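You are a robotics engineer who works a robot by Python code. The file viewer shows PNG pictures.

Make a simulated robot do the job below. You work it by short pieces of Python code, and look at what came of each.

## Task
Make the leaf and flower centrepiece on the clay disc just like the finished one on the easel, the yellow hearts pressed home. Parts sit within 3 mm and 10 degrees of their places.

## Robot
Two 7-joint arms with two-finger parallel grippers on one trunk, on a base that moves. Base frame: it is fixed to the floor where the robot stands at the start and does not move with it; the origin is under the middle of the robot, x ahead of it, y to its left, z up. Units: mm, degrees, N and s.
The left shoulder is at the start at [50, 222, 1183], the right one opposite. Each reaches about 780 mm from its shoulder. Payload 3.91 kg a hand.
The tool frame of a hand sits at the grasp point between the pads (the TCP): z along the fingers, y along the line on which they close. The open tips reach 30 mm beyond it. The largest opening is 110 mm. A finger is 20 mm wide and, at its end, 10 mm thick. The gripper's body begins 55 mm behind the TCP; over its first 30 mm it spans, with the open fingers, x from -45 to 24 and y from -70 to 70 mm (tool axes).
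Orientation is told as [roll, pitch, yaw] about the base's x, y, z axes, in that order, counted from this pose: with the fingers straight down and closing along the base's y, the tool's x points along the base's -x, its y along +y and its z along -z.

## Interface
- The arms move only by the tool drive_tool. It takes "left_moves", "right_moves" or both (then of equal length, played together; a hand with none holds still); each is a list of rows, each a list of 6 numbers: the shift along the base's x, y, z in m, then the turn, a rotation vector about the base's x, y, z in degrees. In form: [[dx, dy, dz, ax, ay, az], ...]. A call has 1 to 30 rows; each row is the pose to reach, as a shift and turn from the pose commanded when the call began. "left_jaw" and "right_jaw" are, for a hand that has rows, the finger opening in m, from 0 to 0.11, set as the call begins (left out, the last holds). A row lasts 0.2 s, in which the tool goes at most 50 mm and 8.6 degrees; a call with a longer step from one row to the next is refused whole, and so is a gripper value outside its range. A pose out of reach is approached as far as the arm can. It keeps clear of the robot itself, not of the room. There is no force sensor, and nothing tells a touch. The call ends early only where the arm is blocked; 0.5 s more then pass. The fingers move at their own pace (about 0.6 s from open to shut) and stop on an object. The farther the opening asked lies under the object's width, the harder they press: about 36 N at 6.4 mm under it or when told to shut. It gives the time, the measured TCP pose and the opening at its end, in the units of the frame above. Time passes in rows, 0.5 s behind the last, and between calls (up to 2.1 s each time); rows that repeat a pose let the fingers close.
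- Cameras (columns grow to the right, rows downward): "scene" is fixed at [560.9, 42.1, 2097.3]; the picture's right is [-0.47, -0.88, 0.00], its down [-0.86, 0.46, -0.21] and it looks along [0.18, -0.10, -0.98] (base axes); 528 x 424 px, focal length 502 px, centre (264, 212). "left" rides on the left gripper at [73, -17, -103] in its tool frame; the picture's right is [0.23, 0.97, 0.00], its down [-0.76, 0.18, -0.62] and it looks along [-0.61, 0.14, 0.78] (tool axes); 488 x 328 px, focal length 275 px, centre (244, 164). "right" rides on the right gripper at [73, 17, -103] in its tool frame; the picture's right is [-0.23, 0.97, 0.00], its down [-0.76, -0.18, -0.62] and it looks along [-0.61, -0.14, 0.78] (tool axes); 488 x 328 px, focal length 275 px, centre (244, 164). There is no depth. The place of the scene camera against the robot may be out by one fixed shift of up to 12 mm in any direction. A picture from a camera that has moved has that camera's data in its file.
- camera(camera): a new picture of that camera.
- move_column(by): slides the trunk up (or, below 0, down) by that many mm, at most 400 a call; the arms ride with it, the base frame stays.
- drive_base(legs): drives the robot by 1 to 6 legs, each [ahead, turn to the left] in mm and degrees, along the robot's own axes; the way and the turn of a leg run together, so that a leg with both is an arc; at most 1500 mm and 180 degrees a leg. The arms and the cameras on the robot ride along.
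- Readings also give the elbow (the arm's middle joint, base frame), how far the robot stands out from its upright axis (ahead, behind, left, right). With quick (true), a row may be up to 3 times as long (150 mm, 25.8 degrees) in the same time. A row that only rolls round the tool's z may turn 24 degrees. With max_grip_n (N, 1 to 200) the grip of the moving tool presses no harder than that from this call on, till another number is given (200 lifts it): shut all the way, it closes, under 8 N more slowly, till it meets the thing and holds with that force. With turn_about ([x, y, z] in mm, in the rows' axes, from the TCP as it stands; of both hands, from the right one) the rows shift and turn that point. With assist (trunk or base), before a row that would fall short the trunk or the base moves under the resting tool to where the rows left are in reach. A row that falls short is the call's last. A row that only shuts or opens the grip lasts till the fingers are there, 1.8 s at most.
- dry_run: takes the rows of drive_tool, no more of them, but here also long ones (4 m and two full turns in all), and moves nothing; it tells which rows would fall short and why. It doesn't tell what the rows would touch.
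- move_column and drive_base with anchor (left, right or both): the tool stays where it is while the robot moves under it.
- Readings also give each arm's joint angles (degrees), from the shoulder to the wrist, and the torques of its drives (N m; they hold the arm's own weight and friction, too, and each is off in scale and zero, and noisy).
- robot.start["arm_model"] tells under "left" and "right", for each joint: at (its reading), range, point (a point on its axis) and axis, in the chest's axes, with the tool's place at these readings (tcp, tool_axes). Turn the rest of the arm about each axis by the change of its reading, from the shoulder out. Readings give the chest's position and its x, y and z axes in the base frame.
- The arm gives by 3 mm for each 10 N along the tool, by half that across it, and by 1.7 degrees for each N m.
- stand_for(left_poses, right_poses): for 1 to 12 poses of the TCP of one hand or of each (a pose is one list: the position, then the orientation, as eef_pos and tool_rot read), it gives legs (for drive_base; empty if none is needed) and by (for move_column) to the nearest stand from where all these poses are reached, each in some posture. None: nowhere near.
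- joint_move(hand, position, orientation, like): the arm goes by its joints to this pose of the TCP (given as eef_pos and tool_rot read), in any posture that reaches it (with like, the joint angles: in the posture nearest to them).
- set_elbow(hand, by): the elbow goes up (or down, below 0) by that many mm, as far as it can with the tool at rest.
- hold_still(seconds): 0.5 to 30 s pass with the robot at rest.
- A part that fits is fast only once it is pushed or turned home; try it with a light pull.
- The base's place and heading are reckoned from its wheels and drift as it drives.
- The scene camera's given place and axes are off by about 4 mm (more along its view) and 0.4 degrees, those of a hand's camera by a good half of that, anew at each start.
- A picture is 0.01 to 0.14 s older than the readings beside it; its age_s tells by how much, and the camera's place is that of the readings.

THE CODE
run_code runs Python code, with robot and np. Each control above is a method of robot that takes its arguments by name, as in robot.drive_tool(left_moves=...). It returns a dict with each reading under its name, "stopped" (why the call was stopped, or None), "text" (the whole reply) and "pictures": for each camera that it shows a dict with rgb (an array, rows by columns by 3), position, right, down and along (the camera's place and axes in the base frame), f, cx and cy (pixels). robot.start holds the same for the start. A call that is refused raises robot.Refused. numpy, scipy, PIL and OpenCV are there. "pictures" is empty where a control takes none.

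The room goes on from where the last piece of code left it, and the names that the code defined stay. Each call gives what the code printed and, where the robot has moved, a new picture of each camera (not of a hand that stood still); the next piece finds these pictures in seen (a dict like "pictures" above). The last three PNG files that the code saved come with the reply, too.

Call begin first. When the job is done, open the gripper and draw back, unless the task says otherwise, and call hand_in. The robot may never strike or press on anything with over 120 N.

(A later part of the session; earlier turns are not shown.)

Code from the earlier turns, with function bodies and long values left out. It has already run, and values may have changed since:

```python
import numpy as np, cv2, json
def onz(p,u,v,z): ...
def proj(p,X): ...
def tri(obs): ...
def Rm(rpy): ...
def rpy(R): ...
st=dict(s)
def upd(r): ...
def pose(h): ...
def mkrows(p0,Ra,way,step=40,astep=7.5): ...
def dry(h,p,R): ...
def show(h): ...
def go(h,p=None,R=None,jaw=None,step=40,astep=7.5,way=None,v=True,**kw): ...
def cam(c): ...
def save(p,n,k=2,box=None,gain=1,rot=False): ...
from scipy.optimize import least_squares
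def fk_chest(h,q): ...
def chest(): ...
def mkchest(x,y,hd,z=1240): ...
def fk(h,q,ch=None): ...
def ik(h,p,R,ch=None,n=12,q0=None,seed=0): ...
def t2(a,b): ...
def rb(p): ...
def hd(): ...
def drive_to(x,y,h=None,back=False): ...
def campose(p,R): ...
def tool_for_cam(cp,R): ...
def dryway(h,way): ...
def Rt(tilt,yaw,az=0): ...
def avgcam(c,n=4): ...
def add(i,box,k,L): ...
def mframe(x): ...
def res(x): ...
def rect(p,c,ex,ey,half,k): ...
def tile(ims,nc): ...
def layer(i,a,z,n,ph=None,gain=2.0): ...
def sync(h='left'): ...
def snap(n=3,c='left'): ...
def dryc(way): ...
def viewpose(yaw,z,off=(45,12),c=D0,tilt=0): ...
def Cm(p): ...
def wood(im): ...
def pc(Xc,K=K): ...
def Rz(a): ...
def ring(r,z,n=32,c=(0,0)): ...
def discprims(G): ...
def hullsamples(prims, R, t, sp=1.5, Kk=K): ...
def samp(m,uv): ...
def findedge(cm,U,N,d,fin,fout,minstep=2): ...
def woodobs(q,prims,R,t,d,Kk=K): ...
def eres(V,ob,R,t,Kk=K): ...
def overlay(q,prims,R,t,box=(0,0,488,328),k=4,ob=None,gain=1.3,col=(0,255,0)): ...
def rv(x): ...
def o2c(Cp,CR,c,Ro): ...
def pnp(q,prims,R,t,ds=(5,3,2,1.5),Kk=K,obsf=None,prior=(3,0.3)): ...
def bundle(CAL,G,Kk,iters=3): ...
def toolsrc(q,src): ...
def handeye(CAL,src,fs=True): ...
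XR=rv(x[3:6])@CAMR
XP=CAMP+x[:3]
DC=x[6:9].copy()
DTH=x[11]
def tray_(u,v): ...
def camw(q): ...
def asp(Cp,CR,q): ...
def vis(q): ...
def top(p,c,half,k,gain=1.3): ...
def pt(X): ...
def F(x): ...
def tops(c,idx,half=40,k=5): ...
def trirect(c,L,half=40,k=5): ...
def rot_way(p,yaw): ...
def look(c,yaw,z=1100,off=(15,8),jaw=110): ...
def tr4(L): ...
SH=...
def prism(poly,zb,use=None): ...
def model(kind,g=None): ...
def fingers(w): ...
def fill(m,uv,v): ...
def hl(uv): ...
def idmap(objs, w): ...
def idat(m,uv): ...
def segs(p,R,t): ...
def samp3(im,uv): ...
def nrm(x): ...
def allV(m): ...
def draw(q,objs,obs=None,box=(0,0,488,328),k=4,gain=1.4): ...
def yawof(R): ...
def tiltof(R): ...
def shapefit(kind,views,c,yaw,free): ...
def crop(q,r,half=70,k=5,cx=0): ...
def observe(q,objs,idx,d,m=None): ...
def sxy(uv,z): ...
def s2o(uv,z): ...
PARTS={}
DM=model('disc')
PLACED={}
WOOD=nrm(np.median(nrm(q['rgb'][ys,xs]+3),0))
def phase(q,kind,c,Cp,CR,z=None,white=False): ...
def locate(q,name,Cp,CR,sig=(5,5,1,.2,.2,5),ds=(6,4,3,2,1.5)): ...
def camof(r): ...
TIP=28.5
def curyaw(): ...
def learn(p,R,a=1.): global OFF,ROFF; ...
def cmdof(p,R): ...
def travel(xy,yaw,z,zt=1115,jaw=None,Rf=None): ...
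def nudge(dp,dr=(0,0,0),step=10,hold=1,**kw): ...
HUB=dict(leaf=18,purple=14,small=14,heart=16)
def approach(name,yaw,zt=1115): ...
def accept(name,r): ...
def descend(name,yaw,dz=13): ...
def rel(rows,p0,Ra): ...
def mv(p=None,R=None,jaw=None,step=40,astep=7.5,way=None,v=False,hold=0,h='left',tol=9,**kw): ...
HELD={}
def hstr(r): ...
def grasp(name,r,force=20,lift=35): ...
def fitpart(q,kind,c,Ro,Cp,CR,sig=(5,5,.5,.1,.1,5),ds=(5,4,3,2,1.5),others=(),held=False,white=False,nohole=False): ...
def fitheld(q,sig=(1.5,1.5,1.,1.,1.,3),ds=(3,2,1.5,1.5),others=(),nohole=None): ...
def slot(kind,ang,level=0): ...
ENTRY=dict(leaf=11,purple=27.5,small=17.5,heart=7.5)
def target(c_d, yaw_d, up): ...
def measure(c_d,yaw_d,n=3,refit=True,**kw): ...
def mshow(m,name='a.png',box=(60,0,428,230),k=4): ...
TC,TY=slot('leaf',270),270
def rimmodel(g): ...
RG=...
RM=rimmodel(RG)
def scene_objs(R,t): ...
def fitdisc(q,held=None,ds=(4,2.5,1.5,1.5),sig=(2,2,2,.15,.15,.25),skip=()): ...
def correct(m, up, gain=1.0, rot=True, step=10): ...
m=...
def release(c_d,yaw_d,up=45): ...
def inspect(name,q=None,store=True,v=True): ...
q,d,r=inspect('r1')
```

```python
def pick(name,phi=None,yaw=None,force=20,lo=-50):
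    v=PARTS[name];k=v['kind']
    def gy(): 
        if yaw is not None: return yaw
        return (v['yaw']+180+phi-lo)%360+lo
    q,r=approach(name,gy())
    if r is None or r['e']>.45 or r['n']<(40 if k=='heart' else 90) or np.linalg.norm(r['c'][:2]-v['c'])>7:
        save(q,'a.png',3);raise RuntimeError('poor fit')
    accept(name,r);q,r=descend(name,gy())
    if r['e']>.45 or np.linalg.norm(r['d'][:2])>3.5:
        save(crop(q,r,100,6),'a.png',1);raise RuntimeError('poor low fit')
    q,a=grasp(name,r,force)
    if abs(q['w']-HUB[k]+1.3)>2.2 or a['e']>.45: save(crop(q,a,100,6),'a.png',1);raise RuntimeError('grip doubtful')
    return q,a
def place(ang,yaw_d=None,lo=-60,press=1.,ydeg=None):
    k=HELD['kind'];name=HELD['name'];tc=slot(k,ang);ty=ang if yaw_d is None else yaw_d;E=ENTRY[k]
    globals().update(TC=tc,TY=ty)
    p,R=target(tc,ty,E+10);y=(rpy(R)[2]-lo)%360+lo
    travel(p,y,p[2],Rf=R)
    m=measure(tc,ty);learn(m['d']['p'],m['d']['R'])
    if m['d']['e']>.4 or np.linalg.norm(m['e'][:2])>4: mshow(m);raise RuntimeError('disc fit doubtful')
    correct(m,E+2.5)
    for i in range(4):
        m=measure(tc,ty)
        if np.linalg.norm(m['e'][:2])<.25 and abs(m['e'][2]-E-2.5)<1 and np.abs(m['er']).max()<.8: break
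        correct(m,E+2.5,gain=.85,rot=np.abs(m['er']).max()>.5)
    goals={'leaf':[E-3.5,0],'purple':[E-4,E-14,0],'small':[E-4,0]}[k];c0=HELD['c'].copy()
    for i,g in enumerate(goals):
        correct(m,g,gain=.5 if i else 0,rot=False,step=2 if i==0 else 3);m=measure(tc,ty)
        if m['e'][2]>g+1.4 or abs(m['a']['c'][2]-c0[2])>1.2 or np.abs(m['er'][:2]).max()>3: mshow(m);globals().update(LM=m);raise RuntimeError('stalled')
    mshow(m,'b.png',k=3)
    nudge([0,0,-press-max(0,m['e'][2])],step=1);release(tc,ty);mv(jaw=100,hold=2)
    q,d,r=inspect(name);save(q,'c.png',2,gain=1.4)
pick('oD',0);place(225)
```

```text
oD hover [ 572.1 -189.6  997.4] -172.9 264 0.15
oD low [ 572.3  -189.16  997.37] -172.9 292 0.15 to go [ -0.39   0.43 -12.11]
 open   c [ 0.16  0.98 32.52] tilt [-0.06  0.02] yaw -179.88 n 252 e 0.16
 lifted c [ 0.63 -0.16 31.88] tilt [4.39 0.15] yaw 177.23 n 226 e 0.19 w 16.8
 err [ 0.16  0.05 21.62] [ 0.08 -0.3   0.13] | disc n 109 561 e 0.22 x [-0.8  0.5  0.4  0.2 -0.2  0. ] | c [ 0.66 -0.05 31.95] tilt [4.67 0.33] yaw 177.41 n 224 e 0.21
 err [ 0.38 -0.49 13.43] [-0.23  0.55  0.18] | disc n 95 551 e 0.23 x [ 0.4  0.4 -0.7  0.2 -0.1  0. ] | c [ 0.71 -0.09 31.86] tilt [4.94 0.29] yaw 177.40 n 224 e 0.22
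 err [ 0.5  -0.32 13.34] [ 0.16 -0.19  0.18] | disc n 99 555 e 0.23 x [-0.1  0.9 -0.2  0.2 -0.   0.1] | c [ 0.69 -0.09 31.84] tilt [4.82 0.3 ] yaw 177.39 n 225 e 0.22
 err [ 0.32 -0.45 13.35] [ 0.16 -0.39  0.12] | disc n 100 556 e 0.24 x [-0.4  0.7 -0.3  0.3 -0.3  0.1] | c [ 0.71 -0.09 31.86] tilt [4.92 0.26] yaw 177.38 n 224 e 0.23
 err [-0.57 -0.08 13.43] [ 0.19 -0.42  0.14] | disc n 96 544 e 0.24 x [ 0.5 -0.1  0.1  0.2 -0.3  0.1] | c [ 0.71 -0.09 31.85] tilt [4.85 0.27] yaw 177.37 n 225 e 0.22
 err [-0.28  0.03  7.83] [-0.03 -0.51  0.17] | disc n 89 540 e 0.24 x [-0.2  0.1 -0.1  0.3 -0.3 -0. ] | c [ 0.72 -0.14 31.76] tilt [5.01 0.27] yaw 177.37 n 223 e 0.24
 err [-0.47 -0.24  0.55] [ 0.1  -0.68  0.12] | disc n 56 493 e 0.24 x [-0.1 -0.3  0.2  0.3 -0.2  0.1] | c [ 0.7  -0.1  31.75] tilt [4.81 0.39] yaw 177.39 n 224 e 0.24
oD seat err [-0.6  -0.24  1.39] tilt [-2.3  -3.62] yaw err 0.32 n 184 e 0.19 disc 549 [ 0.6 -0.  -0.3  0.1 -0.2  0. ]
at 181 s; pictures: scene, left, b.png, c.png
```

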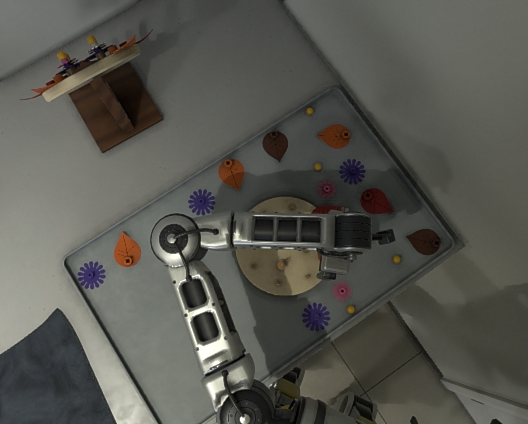

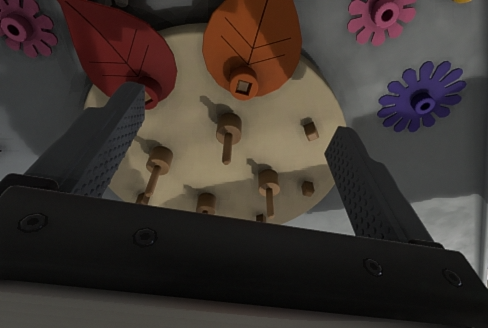

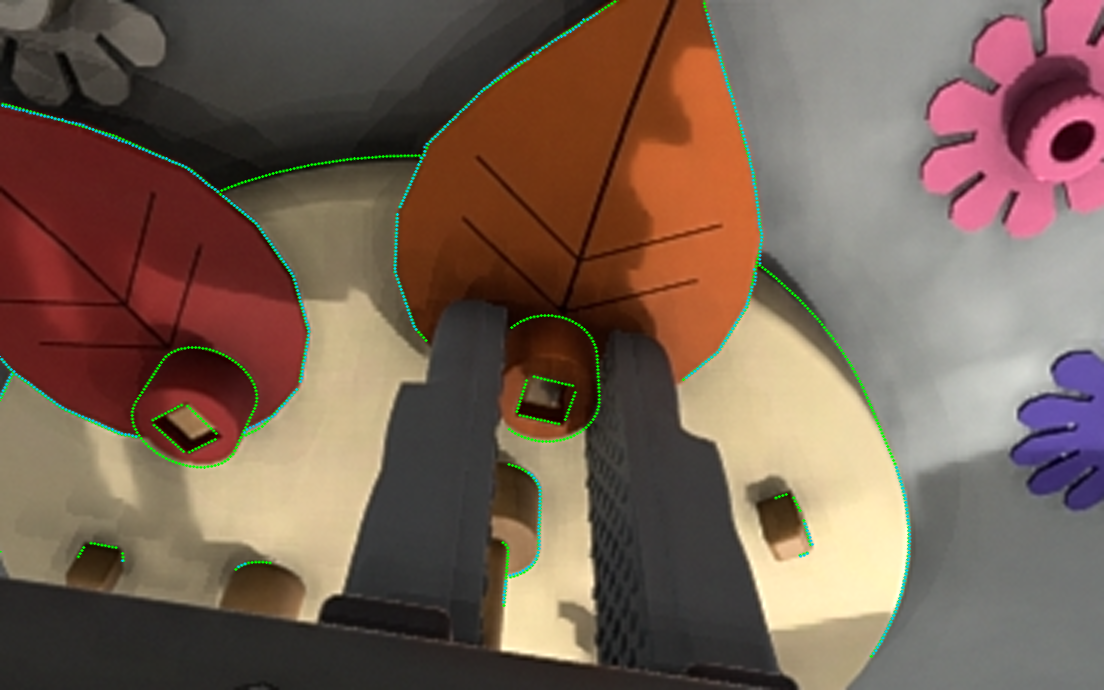

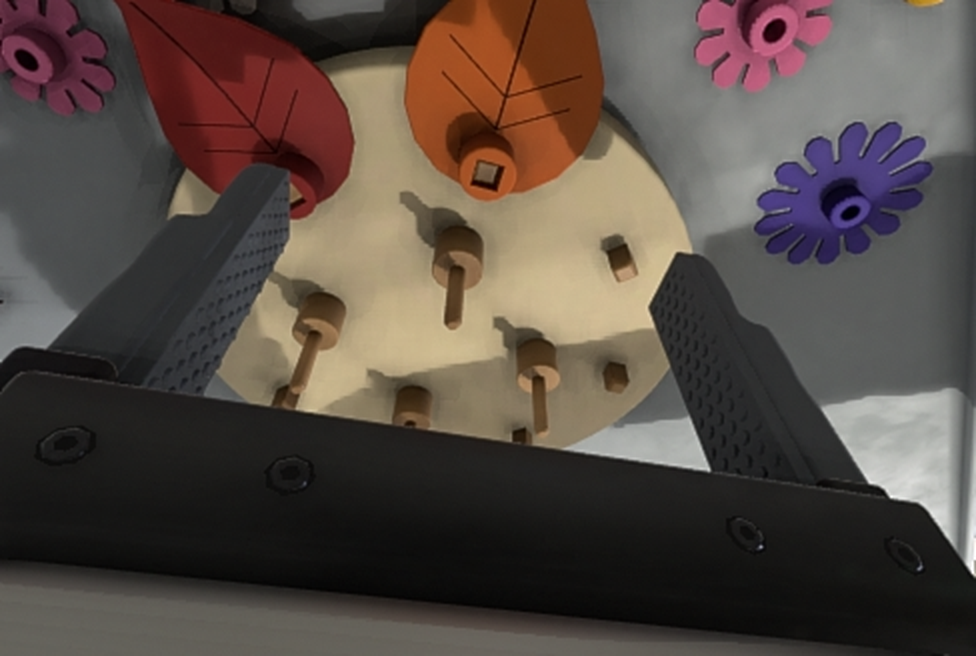

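```python
def viewdisc(yaw,z=1120,off=(25,10),c=None):
    pp,R=viewpose(yaw,z,off,DC if c is None else c);travel(pp,yaw,z,jaw=105,zt=max(z,1115));return snap(3)
ims=[]
for y in (150,-20):
    q=viewdisc(y,1105,(10,5),c=(660,-135))
    for n in PLACED: q,d,r=inspect(n,q)
    ims.append(draw(q,fitdisc(q)['objs'],None,(60,0,428,200),3))
save(np.vstack(ims),'a.png',1)
```

```text
r1 seat err [ 0.33 -0.2   0.11] tilt [ 0.42 -0.73] yaw err 0.49 n 166 e 0.38 disc 689 [-0.8  0.1  0.7  0.   0.   0. ]
oD seat err [ 0.38 -0.26  1.87] tilt [-3.06 -3.13] yaw err -0.97 n 207 e 0.27 disc 647 [-0.9  0.1  0.5  0.   0.  -0. ]
r1 seat err [ 0.36 -0.09 -0.33] tilt [-0.06 -0.7 ] yaw err 0.31 n 204 e 0.26 disc 852 [ 0.6 -1.1 -0.7  0.1 -0.   0.2]
oD seat err [-0.51  0.04  1.98] tilt [-1.88 -2.17] yaw err -0.73 n 178 e 0.29 disc 871 [ 0.5 -1.  -0.6  0.1 -0.   0.1]
at 190 s; pictures: scene, left, a.png
```

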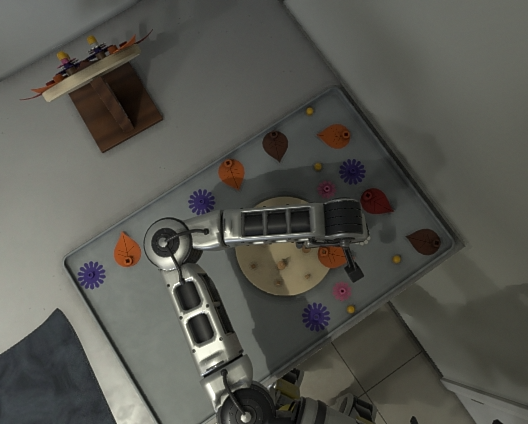

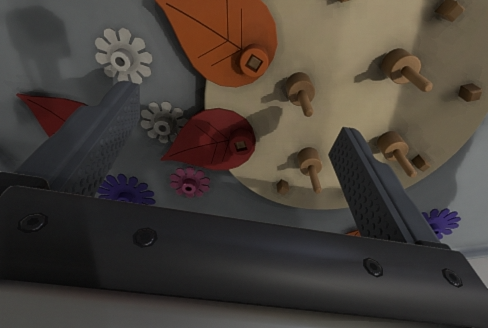

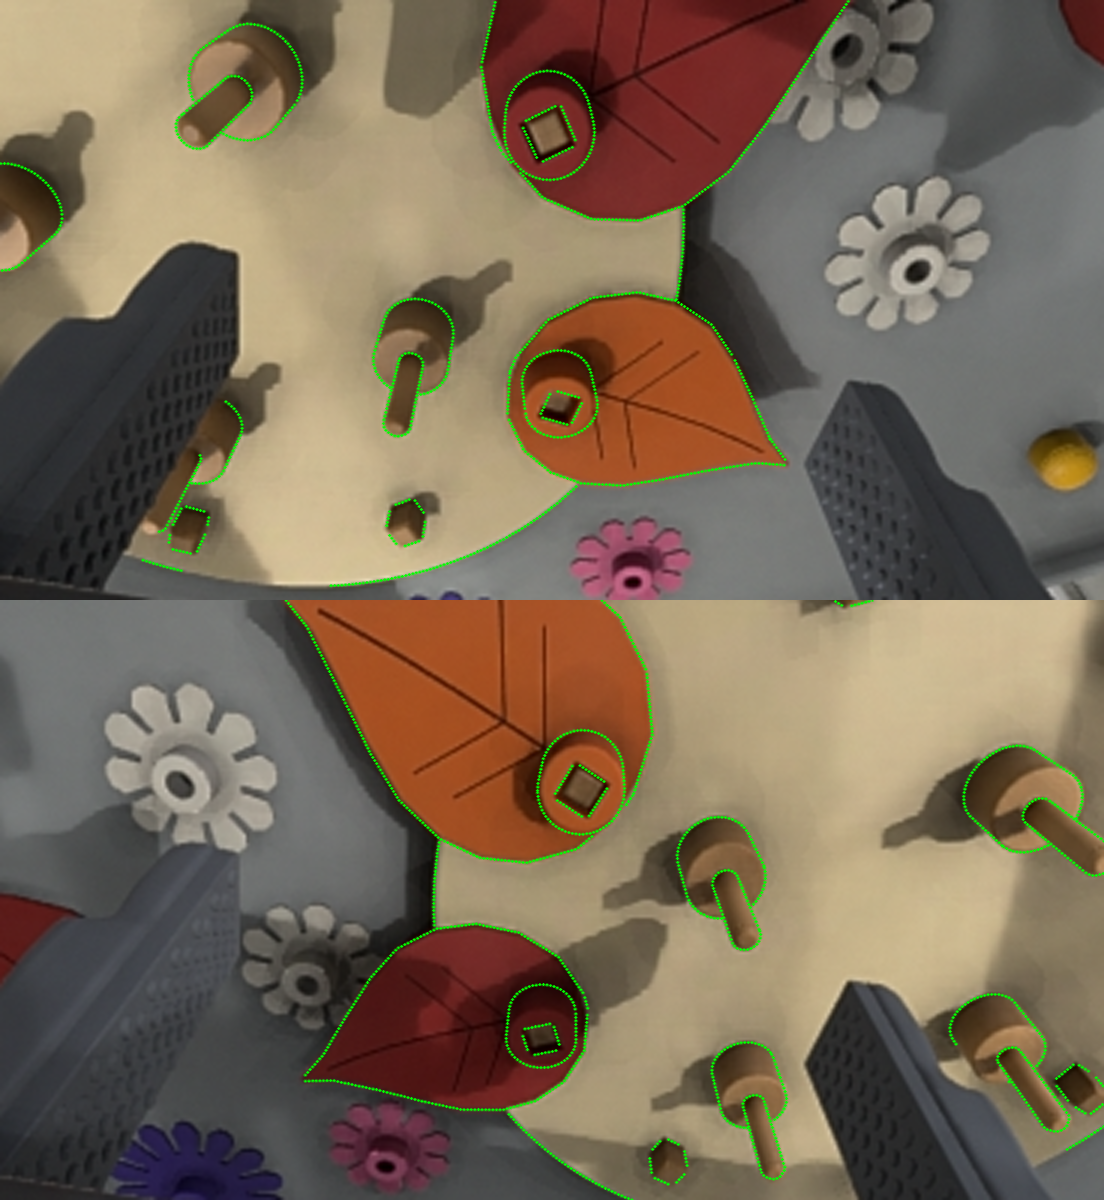

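```python
def toolpos(n=2,skip=()):
    q=snap(n);d=fitdisc(q,skip=skip);return q,d
def press_top(name,yaw,depths=(2,0,-1.5),h=None,jaw=0,xoff=0):
    P=PLACED[name];h=h or SH[P['kind']]['h'];R=Rm([0,0,yaw]);c=DC+Rz(DTH)@P['tc']+[0,0,h+TIP]+R@[xoff,0,0]
    travel(c,yaw,c[2]+10,jaw=jaw)
    q,d=toolpos(skip=(name,));learn(d['p'],d['R'])
    mv(*cmdof(c+[0,0,5],R),step=5,hold=1)
    q,d=toolpos(skip=(name,));learn(d['p'],d['R']);print('start',(d['p']-c).round(2))
    for z in depths:
        mv(*cmdof(c+[0,0,z],R),step=1.5,hold=1)
        q,d=toolpos(skip=(name,));print('cmd',z,'is',(d['p']-c).round(2),'tq',st['left_joint torques'])
        if P['kind']=='leaf': inspect(name,q,store=False)
    return q,d
q,d=press_top('oD',52.3,(3,2,1,0,-1,-2))
save(q,'a.png',3,gain=1.4)
nudge([0,0,45],step=15,hold=0);mv(jaw=100,hold=3)
q,d,r=inspect('oD')
```

```text
start [ 0.13 -0.11  5.25]
cmd 3 is [ 0.03 -0.09  2.81] tq [11.08, -0.61, 5.29, 0.31, -0.03, 0.09, -0.01]
oD seat err [-0.38 -0.06  0.91] tilt [-1.84 -2.59] yaw err 0.34 n 223 e 0.25 disc 484 [ 0.3  0.7 -1.1  0.1 -0.   0.1]
cmd 2 is [-0.64  0.23  1.6 ] tq [10.78, -0.83, 5.12, 0.15, -0.07, 0.07, -0.05]
oD seat err [-0.4  -0.04  0.93] tilt [-1.98 -2.52] yaw err 0.39 n 222 e 0.25 disc 481 [ 0.1  0.6  0.3  0.1 -0.1  0.2]
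cmd 1 is [ 0.5  -0.34  0.28] tq [10.95, -0.77, 4.99, 0.0, -0.05, 0.12, -0.08]
oD seat err [-0.35 -0.06  0.58] tilt [-1.56 -2.21] yaw err 0.28 n 223 e 0.25 disc 478 [ 0.3  0.3 -0.4  0.  -0.1  0.1]
cmd 0 is [ 0.5  -0.4  -0.27] tq [11.33, -0.26, 5.35, 0.32, -0.12, 0.08, -0.02]
oD seat err [-0.34 -0.06  0.2 ] tilt [-0.91 -1.51] yaw err 0.25 n 226 e 0.24 disc 475 [-0.2  0.4  0.5  0.1 -0.1  0.1]
cmd -1 is [ 0.47 -0.39 -1.27] tq [10.59, -0.68, 4.87, 0.4, 0.02, 0.17, -0.02]
oD seat err [-0.34 -0.06 -0.52] tilt [ 0.41 -0.07] yaw err 0.28 n 227 e 0.27 disc 469 [ 0.2 -0.   0.7  0.1 -0.1  0.1]
cmd -2 is [ 0.46 -0.37 -1.28] tq [10.03, -0.99, 4.52, 0.45, 0.06, 0.14, -0.01]
oD seat err [-0.34 -0.04 -0.52] tilt [ 0.37 -0.21] yaw err 0.26 n 226 e 0.27 disc 470 [ 0.2  0.   0.7  0.1 -0.   0.1]
oD seat err [-0.32 -0.2   1.58] tilt [-2.14 -3.7 ] yaw err 0.10 n 187 e 0.20 disc 549 [ 0.7  0.6 -0.  -0.  -0.1  0.1]
at 201 s; pictures: scene, left, a.png
```

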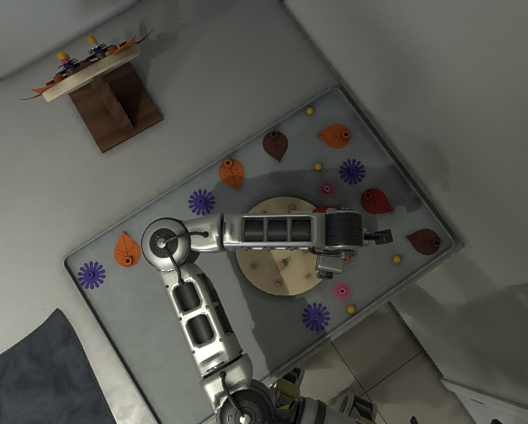

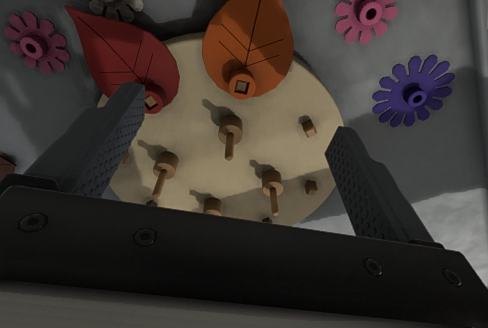

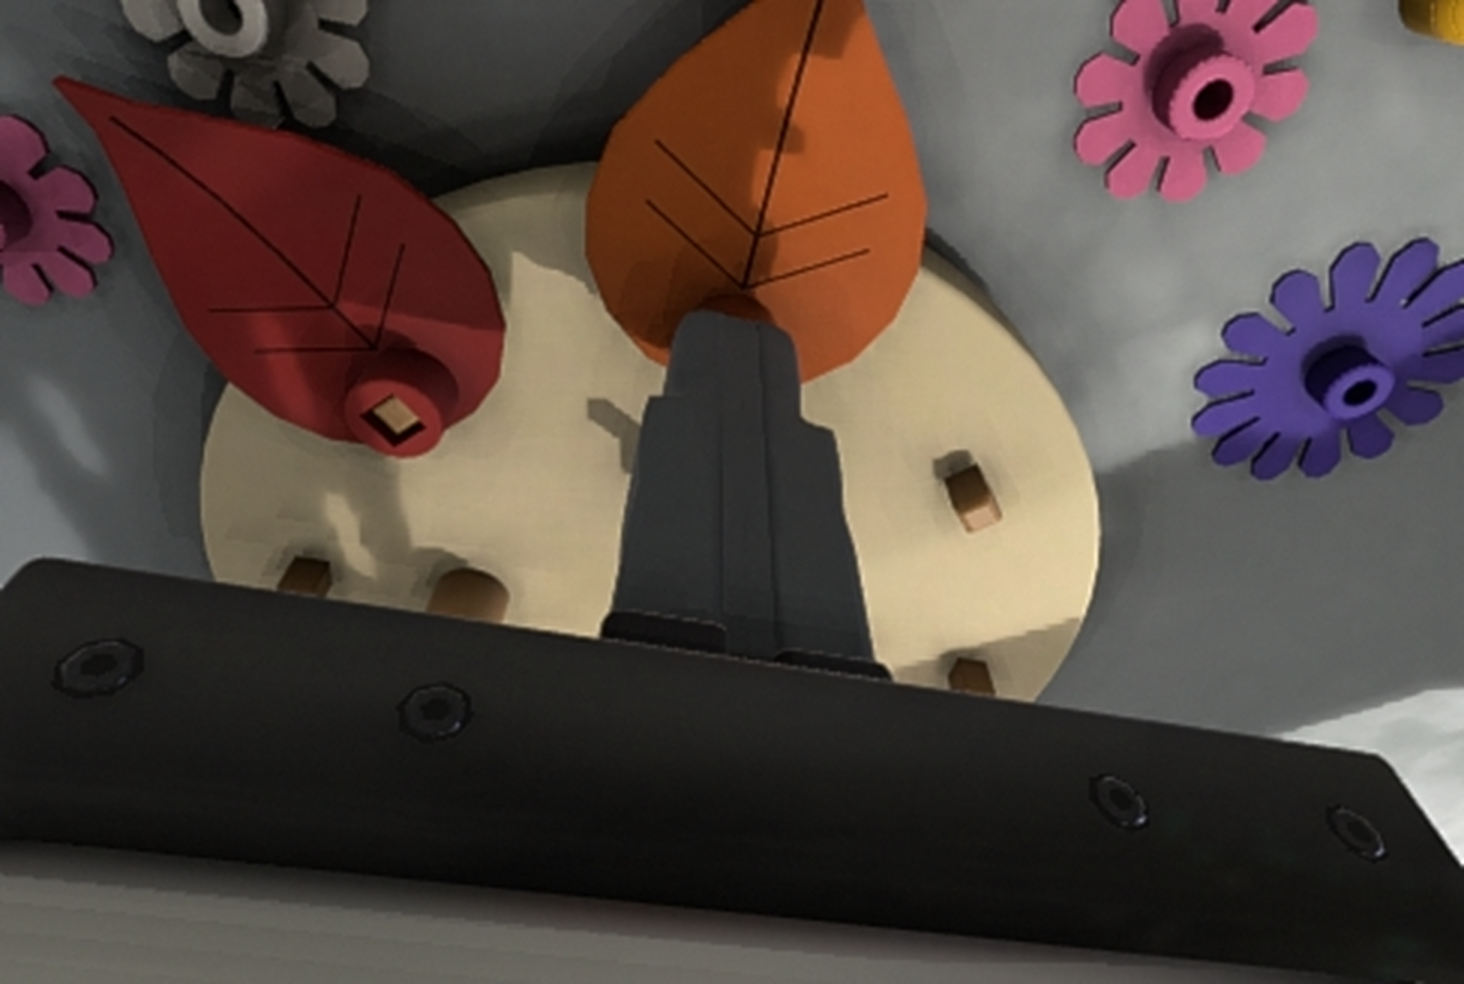

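```python
TIP=27.5
q,d=press_top('oD',52.3,(1,-1.5))
inw=-Rz(DTH+225)@[1,0,0]
nudge(inw*1.2,step=.6,hold=1);inspect('oD',store=False)
nudge([0,0,3],step=.5,hold=2);inspect('oD',store=False)
nudge([0,0,45],step=15,hold=0);mv(jaw=100,hold=3)
q,d,r=inspect('oD')
```

```text
start [ 0.04 -0.29  5.15]
cmd 1 is [ 0.11 -0.38  1.22] tq [11.58, -0.3, 5.15, 0.44, 0.03, 0.13, -0.04]
oD seat err [-0.38 -0.05  0.69] tilt [-1.87 -2.47] yaw err 0.27 n 225 e 0.27 disc 485 [ 1.1 -0.7 -0.6  0.1 -0.2  0.1]
cmd -1.5 is [ 0.08 -0.45 -0.32] tq [10.25, -0.8, 4.72, 0.14, -0.14, 0.08, -0.02]
oD seat err [-0.44 -0.06 -0.45] tilt [-0.   -0.31] yaw err 0.43 n 227 e 0.27 disc 469 [ 0.9 -0.1 -0.5  0.  -0.1  0.2]
oD seat err [-0.37  0.05 -0.41] tilt [ 0.   -0.32] yaw err 0.39 n 228 e 0.27 disc 478 [ 0.9 -0.1 -0.5  0.1 -0.2  0.1]
oD seat err [-0.28  0.02  1.06] tilt [-2.2  -2.99] yaw err 0.49 n 223 e 0.25 disc 483 [ 0.5  0.3  0.2  0.  -0.2  0.2]
oD seat err [-0.27 -0.17  2.08] tilt [-2.7  -4.54] yaw err 0.14 n 182 e 0.20 disc 583 [ 0.6  0.7 -0.5 -0.1 -0.1  0.2]
at 211 s; pictures: scene
```

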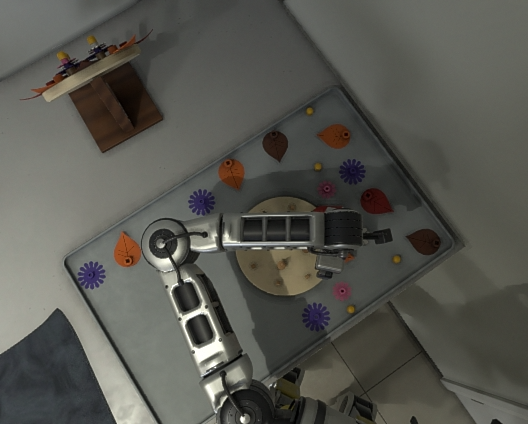

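```python
for i in range(3):
    upd(robot.hold_still(seconds=10));q,d,r=inspect('oD')
inspect('r1',q,store=False)
save(crop(q,r,90,7,10),'a.png',1)
```

```text
oD seat err [-0.26 -0.21  2.12] tilt [-3.01 -4.91] yaw err 0.06 n 183 e 0.20 disc 577 [ 0.6  0.7 -0.5 -0.1 -0.1  0.2]
oD seat err [-0.26 -0.22  2.13] tilt [-3.31 -5.07] yaw err 0.03 n 182 e 0.20 disc 573 [ 0.6  0.6 -0.6 -0.1 -0.1  0.2]
oD seat err [-0.3  -0.24  2.21] tilt [-3.52 -5.21] yaw err 0.00 n 182 e 0.20 disc 584 [ 0.6  0.6 -0.6 -0.1 -0.1  0.2]
r1 seat err [ 0.3  -0.11 -0.29] tilt [-0.34 -0.74] yaw err 0.18 n 228 e 0.34 disc 539 [ 0.5  0.6 -0.6 -0.  -0.1  0.1]
at 241 s; pictures: scene, a.png
```

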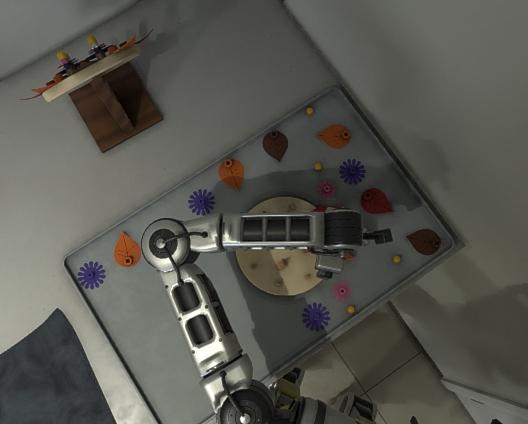

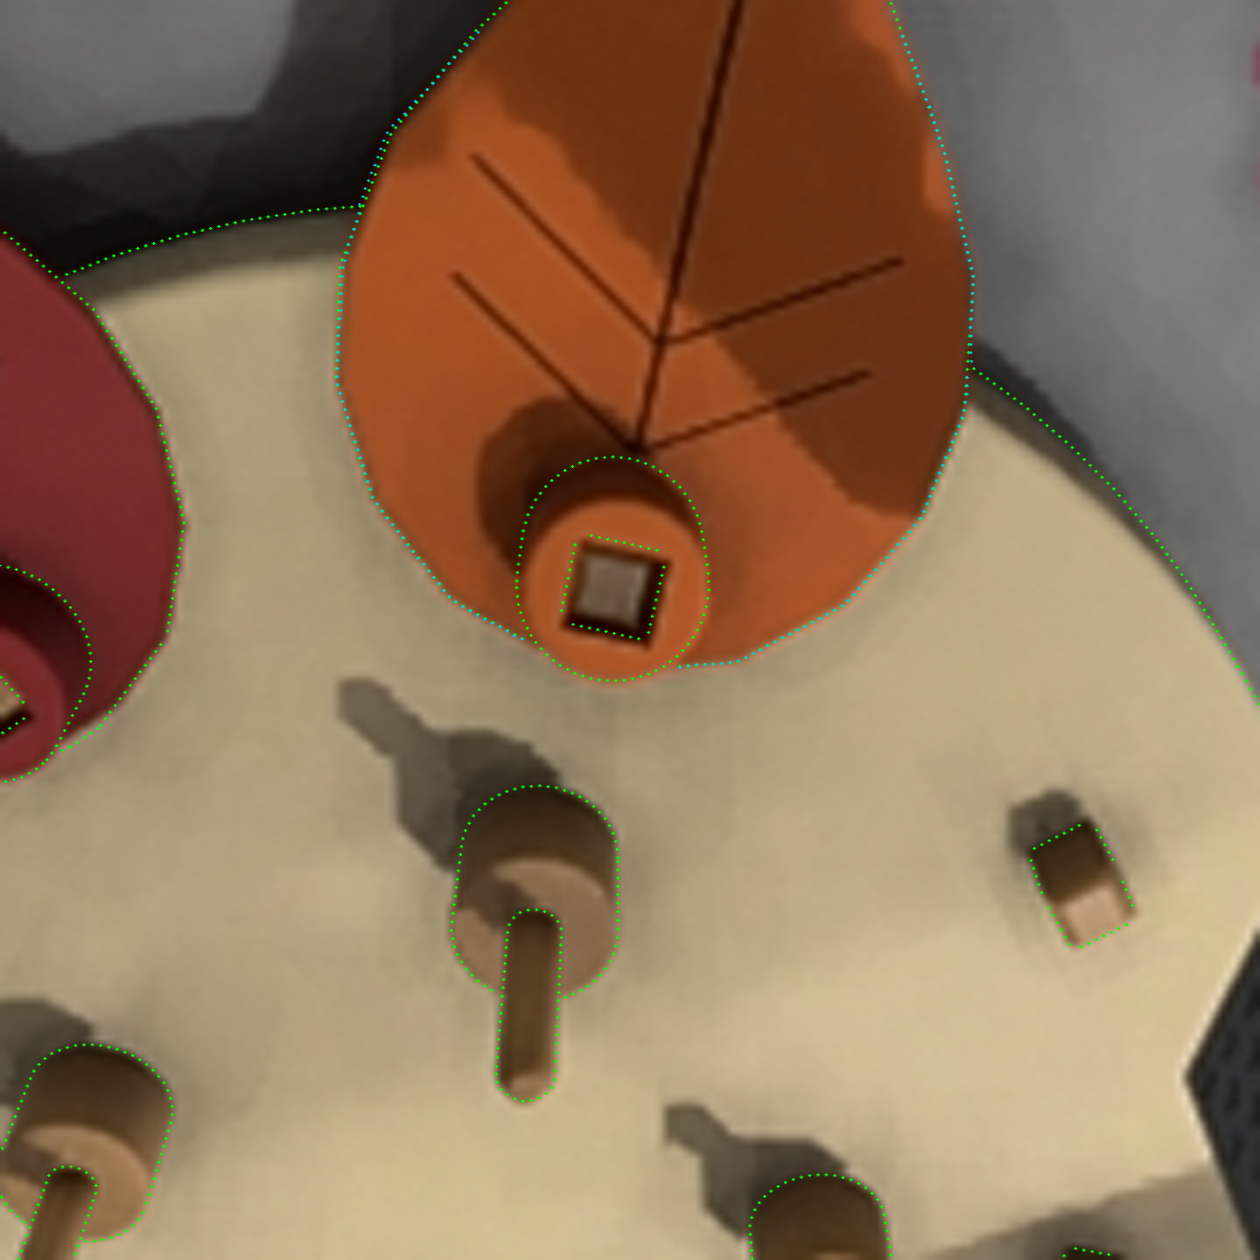

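```python
def inspect(name,q=None,store=True,v=True):
    q=q or snap(3);d=fitdisc(q,skip=(name,));P=PLACED[name];Cp,CR=camof(d)
    oth=[o for o in d['objs'] if o.get('name')!=name];lf=P['kind']=='leaf'
    r=fitpart(q,P['kind'],DC+Rz(DTH)@P['c'],Rz(DTH)@P['Ro'],Cp,CR,sig=(1,1,2,2,2,3) if lf else (1,1,2,.7,.7,3),ds=(3,2,1.5),others=oth,white=name[0]=='w',nohole=not lf)
    if r is None: print(name,'not seen');return q,d,r
    c=Rz(-DTH)@(r['c']-DC);Ro=Rz(-DTH)@r['Ro']
    if v: print(name,'seat err',(c-P['tc']).round(2),'tilt',tiltof(Ro).round(2),'yaw err %.2f'%yawof(Ro@Rz(-P['ty'])),'n',r['n'],'e %.2f'%r['e'],'disc',d['n'],d['x'].round(1))
    if store: P['c'],P['Ro']=c,Ro
    return q,d,r
for i in range(2): q,d,r=inspect('oD',q)
pick('oB',0);place(135)
```

```text
oD seat err [-0.35 -0.03  2.07] tilt [-2.84 -3.38] yaw err 0.51 n 215 e 0.21 disc 584 [ 0.6  0.6 -0.6 -0.1 -0.1  0.2]
oD seat err [-0.36 -0.03  2.05] tilt [-2.8  -3.35] yaw err 0.53 n 215 e 0.22 disc 584 [ 0.6  0.6 -0.6 -0.1 -0.1  0.2]
oB hover [908.1 -33.9 996.7] 174.9 262 0.13
oB low [907.98 -33.53 997.15] 175.0 295 0.16 to go [  0.31   0.43 -12.78]
 open   c [-0.51  0.16 30.93] tilt [-0.15 -0.02] yaw -179.96 n 258 e 0.19
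 lifted c [ 0.09 -0.08 31.03] tilt [ 1.43 -0.4 ] yaw -179.77 n 220 e 0.19 w 16.8
 err [ 1.2   0.49 22.09] [-1.07  0.02 -0.35] | disc n 134 419 e 0.27 x [ 0.2 -0.4 -0.3 -0.4 -0.3  0.1] | c [ 0.22 -0.27 30.56] tilt [1.19 0.15] yaw 179.94 n 218 e 0.19
 err [-0.1   0.06 13.45] [-0.1   0.26  0.22] | disc n 141 378 e 0.30 x [ 0.1 -1.1  0.1 -0.5 -0.5  0.1] | c [ 0.37 -0.23 30.39] tilt [1.47 0.41] yaw -179.93 n 218 e 0.22
 err [-0.45  0.01  6.82] [-0.33  0.2   0.18] | disc n 124 340 e 0.22 x [-0.   0.2  0.  -0.8 -0.7  0.1] | c [ 0.46 -0.26 30.26] tilt [1.77 0.48] yaw -179.92 n 219 e 0.26
 err [-0.29  0.17 -0.73] [0.76 0.43 0.32] | disc n 120 320 e 0.26 x [-0.6  0.6 -1.4 -0.7 -0.9  0.1] | c [ 0.47 -0.15 30.95] tilt [ 2.57 -0.26] yaw -179.78 n 221 e 0.28
oB seat err [-0.6   0.42  1.97] tilt [-2.01  1.96] yaw err 0.49 n 236 e 0.24 disc 389 [ 1.   0.3 -0.1 -0.1 -0.1  0. ]
at 260 s; pictures: scene, left, b.png, c.png
```

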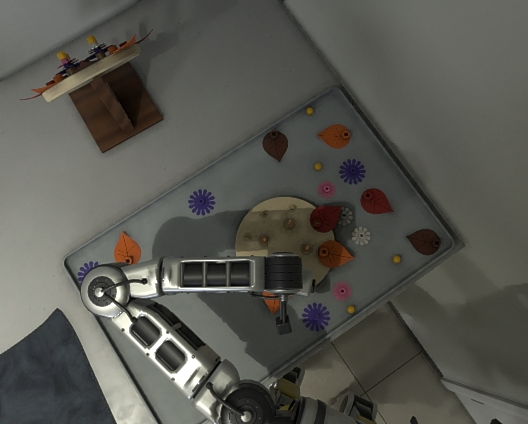

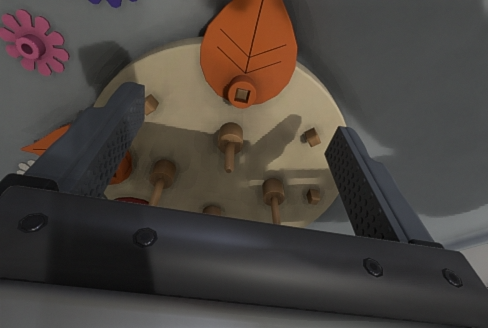

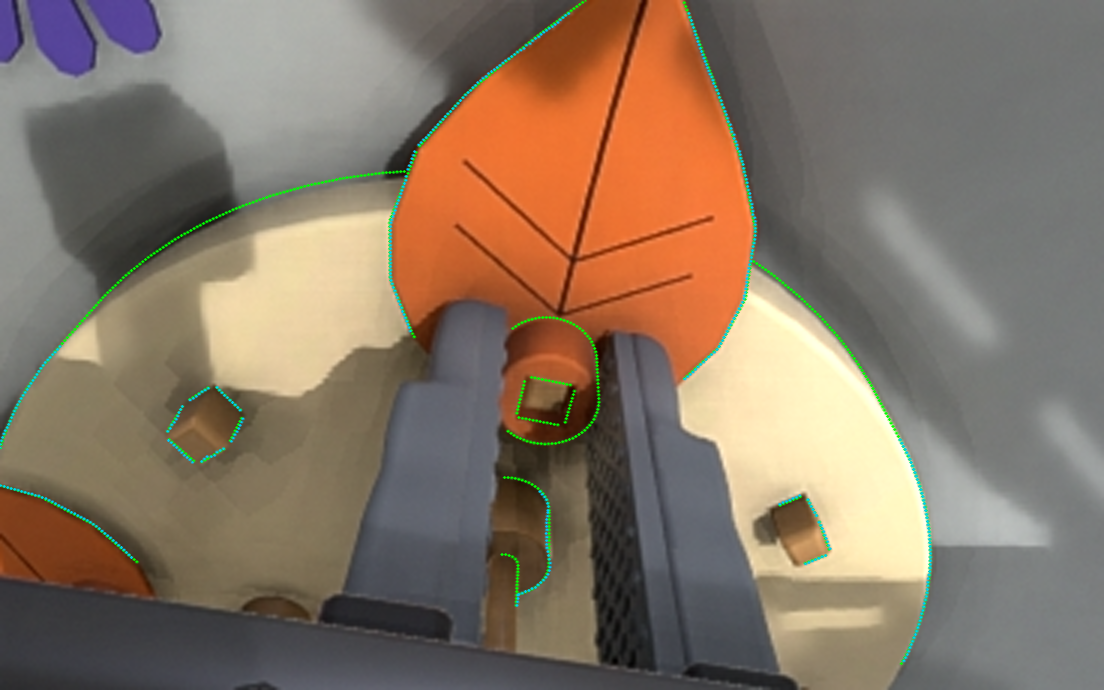

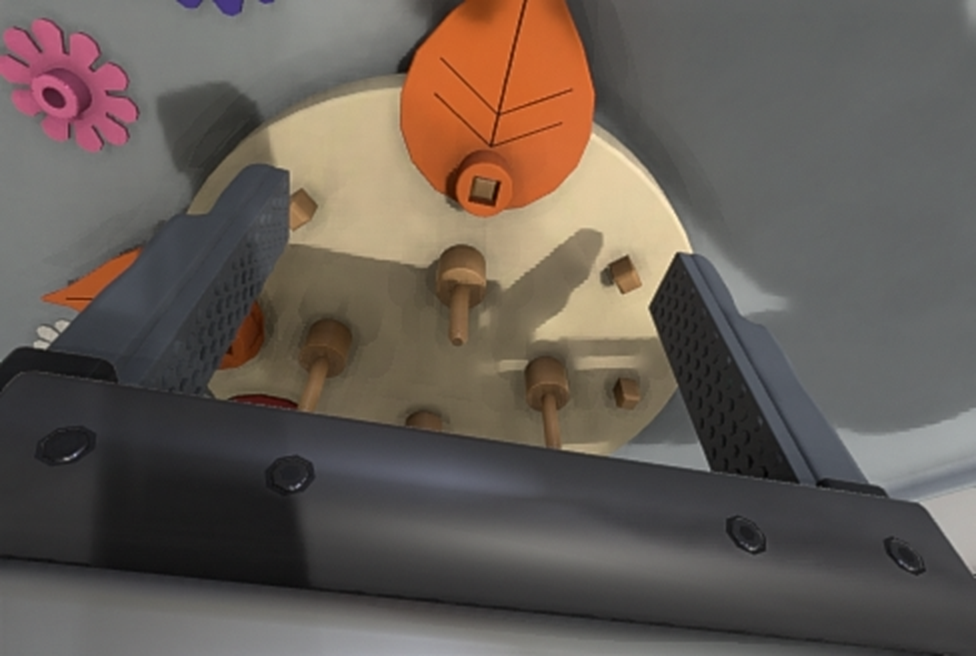

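```python
fitdisc.__defaults__=(None,(4,2.5,1.5,1.5),(.6,.6,.4,.03,.03,.1),())
def _place(*a,**k):
    return place(*a,**k)
pick('oA',0);place(45,lo=-60)
pick('bA',0);place(0)
```

```text
oA hover [808.2 256.9 996. ] -11.9 265 0.15
oA low [808.02 257.92 996.94] -11.8 291 0.15 to go [  0.48  -0.74 -12.93]
 open   c [-0.7   0.18 31.41] tilt [-0.06  0.11] yaw 179.89 n 257 e 0.18
 lifted c [-1.06  0.06 31.47] tilt [0.41 0.21] yaw -179.89 n 222 e 0.17 w 16.4
 err [ 0.5   0.87 23.  ] [ 0.46 -0.83 -0.09] | disc n 119 385 e 0.34 x [-0.4  0.2  1.9 -0.   0.4  0.1] | c [-0.98 -0.02 31.53] tilt [ 1.26 -0.3 ] yaw -179.95 n 222 e 0.19
 err [-0.1   0.8  13.33] [-0.05 -0.13 -0.19] | disc n 116 349 e 0.37 x [-0.5  0.1  0.4 -0.   0.1  0.1] | c [-0.95 -0.05 31.41] tilt [ 1.23 -0.46] yaw -180.00 n 222 e 0.19
 err [ 0.14 -0.42 12.87] [-0.07 -0.04 -0.19] | disc n 120 353 e 0.40 x [-0.4 -0.1  0.1 -0.   0.2  0.1] | c [-0.94 -0.04 31.34] tilt [ 1.18 -0.5 ] yaw -180.00 n 222 e 0.19
 err [-0.24 -0.41 13.33] [-0.14  0.05 -0.21] | disc n 124 362 e 0.36 x [ 0.8 -0.6 -0.  -0.   0.3  0.1] | c [-0.95 -0.04 31.36] tilt [ 1.18 -0.49] yaw -180.00 n 222 e 0.19
 err [-0.55 -0.16 13.87] [-0.11  0.05 -0.18] | disc n 116 355 e 0.34 x [ 0.5 -0.4  0.5 -0.   0.3  0.1] | c [-0.95 -0.04 31.38] tilt [ 1.17 -0.43] yaw -179.99 n 221 e 0.19
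 err [-0.15 -0.26  7.01] [-0.19  0.11 -0.19] | disc n 116 338 e 0.35 x [-0.6 -0.7  0.7 -0.   0.4  0.1] | c [-0.93 -0.03 31.3 ] tilt [ 1.14 -0.48] yaw -179.98 n 223 e 0.19
 err [ 0.21 -0.38  0.74] [ 0.06  0.19 -0.19] | disc n 105 310 e 0.37 x [-0.6  0.2  0.7 -0.   0.3  0. ] | c [-0.91 -0.04 31.41] tilt [ 1.22 -0.29] yaw -179.98 n 223 e 0.18
oA seat err [0.5  0.2  0.33] tilt [0.6  0.51] yaw err -0.66 n 235 e 0.18 disc 400 [ 0.  -0.1  0.4 -0.   0.   0.1]
bA hover [ 924.  -155.4  996.4] 164.8 268 0.14
bA low [ 923.6  -155.94  995.93] 164.8 296 0.17 to go [ -0.49  -0.11 -12.09]
OFF None 9.808558834021335 0.899938443459611 time: 296.1
left_eef_pos: [922.6, -156.8, 1037.4]
left_tool_rot: [0.3, -0.7, -14.9]
left_grip_width: 32.5
left_joint angles: [82.9, 40.0, -74.6, 43.4, -102.3, 93.1, -141.1]
left_joint torques: [6.97, -0.74, 1.4, 0.61, 0.69, -0.37, 0.0]
left_elbow: [735.8, 60.5, 1213.4]
right_eef_pos: [52.4, -245.6, 539.5]
right_tool_rot: [-0.1, -15.2, -51.7]
right_grip_width: 110.1
right_joint angles: [-28.6, 22.6, -16.3, 61.2, -162.8, 14.0, -169.5]
right_joint torques: [-2.21, 4.63, 1.04, 1.78, 0.09, -0.23, 0.02]
right_elbow: [-54.8, -113.7, 985.4]
left joints allow a turn about the tool's z of: [30.0, -310.0]
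trunk travel left (down, up): [-479.0, 3.0]
robot x, y, heading: [242.1, 41.8, -51.4]
stands out: 
Traceback (most recent call last):
  File "code55", line 13, in pick
    q,a=grasp(name,r,force)
        ~~~~~^^^^^^^^^^^^^^
  File "code49", line 10, in grasp
    nudge(r['d'],r['dr'],step=7,hold=1)
    ~~~~~^^^^^^^^^^^^^^^^^^^^^^^^^^^^^^
  File "code46", line 24, in nudge
    p,R=CMD['left'];return mv(p+np.array(dp,float),rv(dr)@R,step=step,hold=hold,**kw)
                           ~~^^^^^^^^^^^^^^^^^^^^^^^^^^^^^^^^^^^^^^^^^^^^^^^^^^^^^^^^
  File "code48", line 26, in mv
    print('OFF',r['stopped'],e,ea,r['text'][:700]);sync(h);OFF[:]=0;raise RuntimeError('move fell short')
                                                                    ^^^^^^^^^^^^^^^^^^^^^^^^^^^^^^^^^^^^^
RuntimeError: move fell short
at 296 s; pictures: scene, left, b.png, c.png
```

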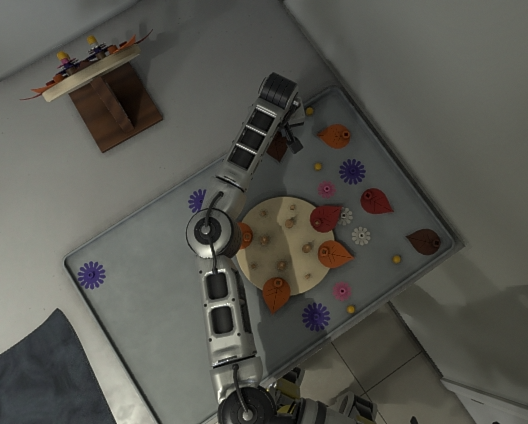

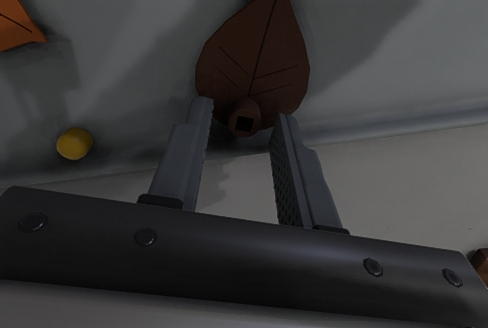

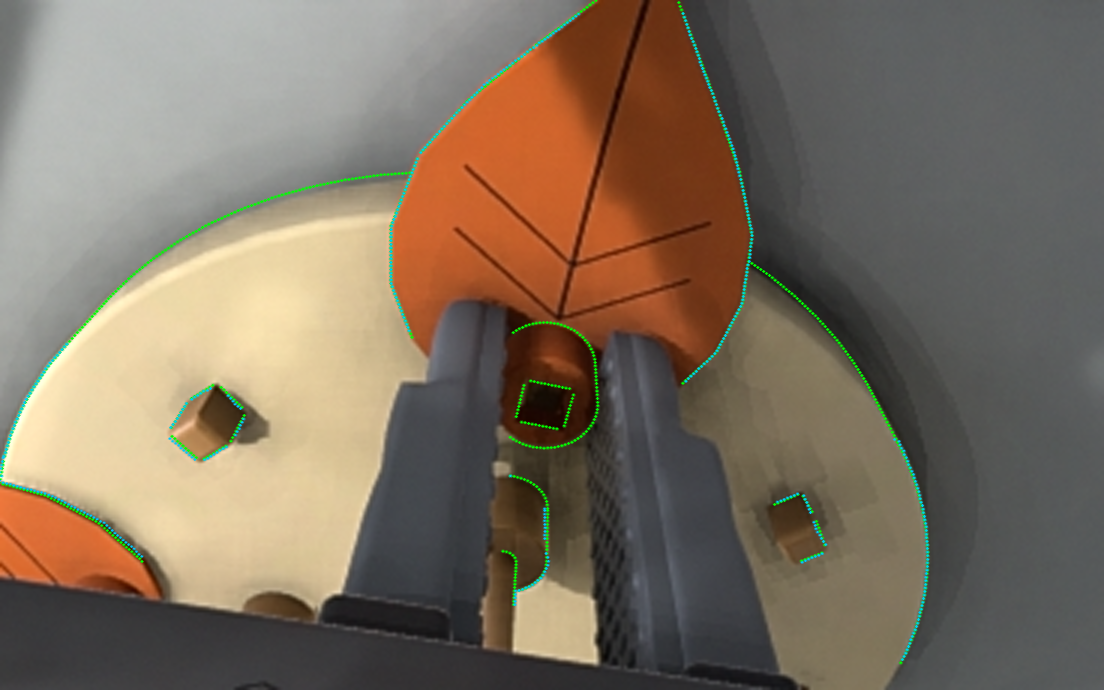

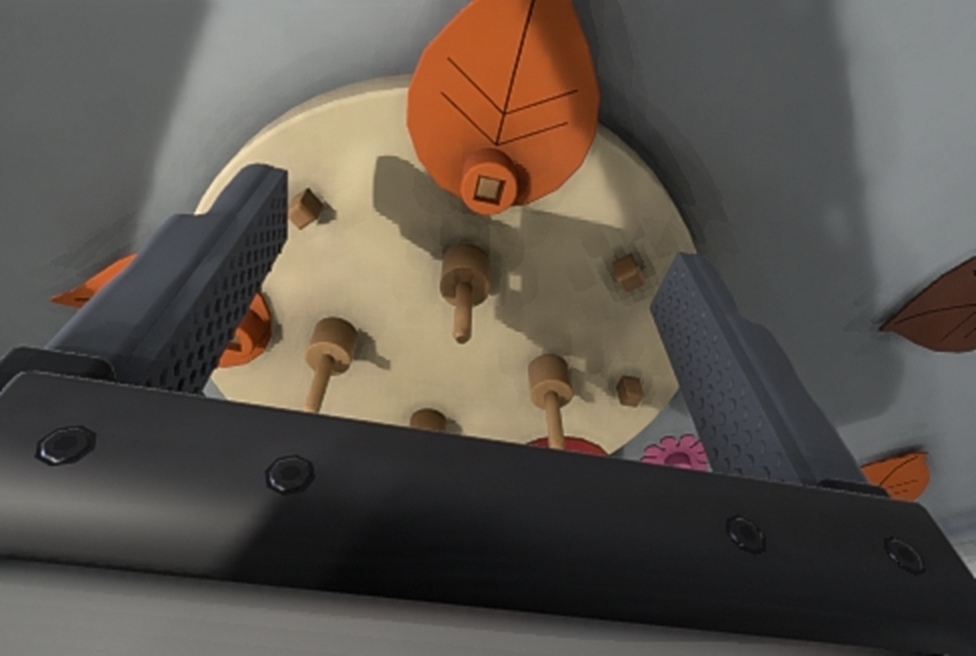

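```python
r=upd(robot.drive_tool(left_moves=[[0,0,.015,0,0,0],[0,0,.03,0,0,0],[0,0,.04,0,0,0],[0,0,.04,0,0,0]],left_jaw=0.1));sync();ROFF=np.eye(3);show('left')
qs=[]
for y in (-15,75,165):
    pp,R=viewpose(y,1070,(8,8),(920,-156));travel(pp,y,1070,zt=1070);q=snap(2);learn(*toolsrc(q,'avg'));qs.append(q)
save(tile([top(asp(*camw(q),q),(915,-156,998),50,5,1.8) for q in qs],3),'a.png',1)
save(qs[1],'b.png',3,gain=1.7)
```

```text
left [923.3, -156.7, 1068.4] [0.0, -0.2, -14.9] w 99.5 q [86.2, 40.4, -74.3, 44.1, -101.7, 96.8, -140.8] elb [736.1, 64.8, 1227.1] stop None t 297.2
at 304 s; pictures: scene, left, a.png, b.png
```

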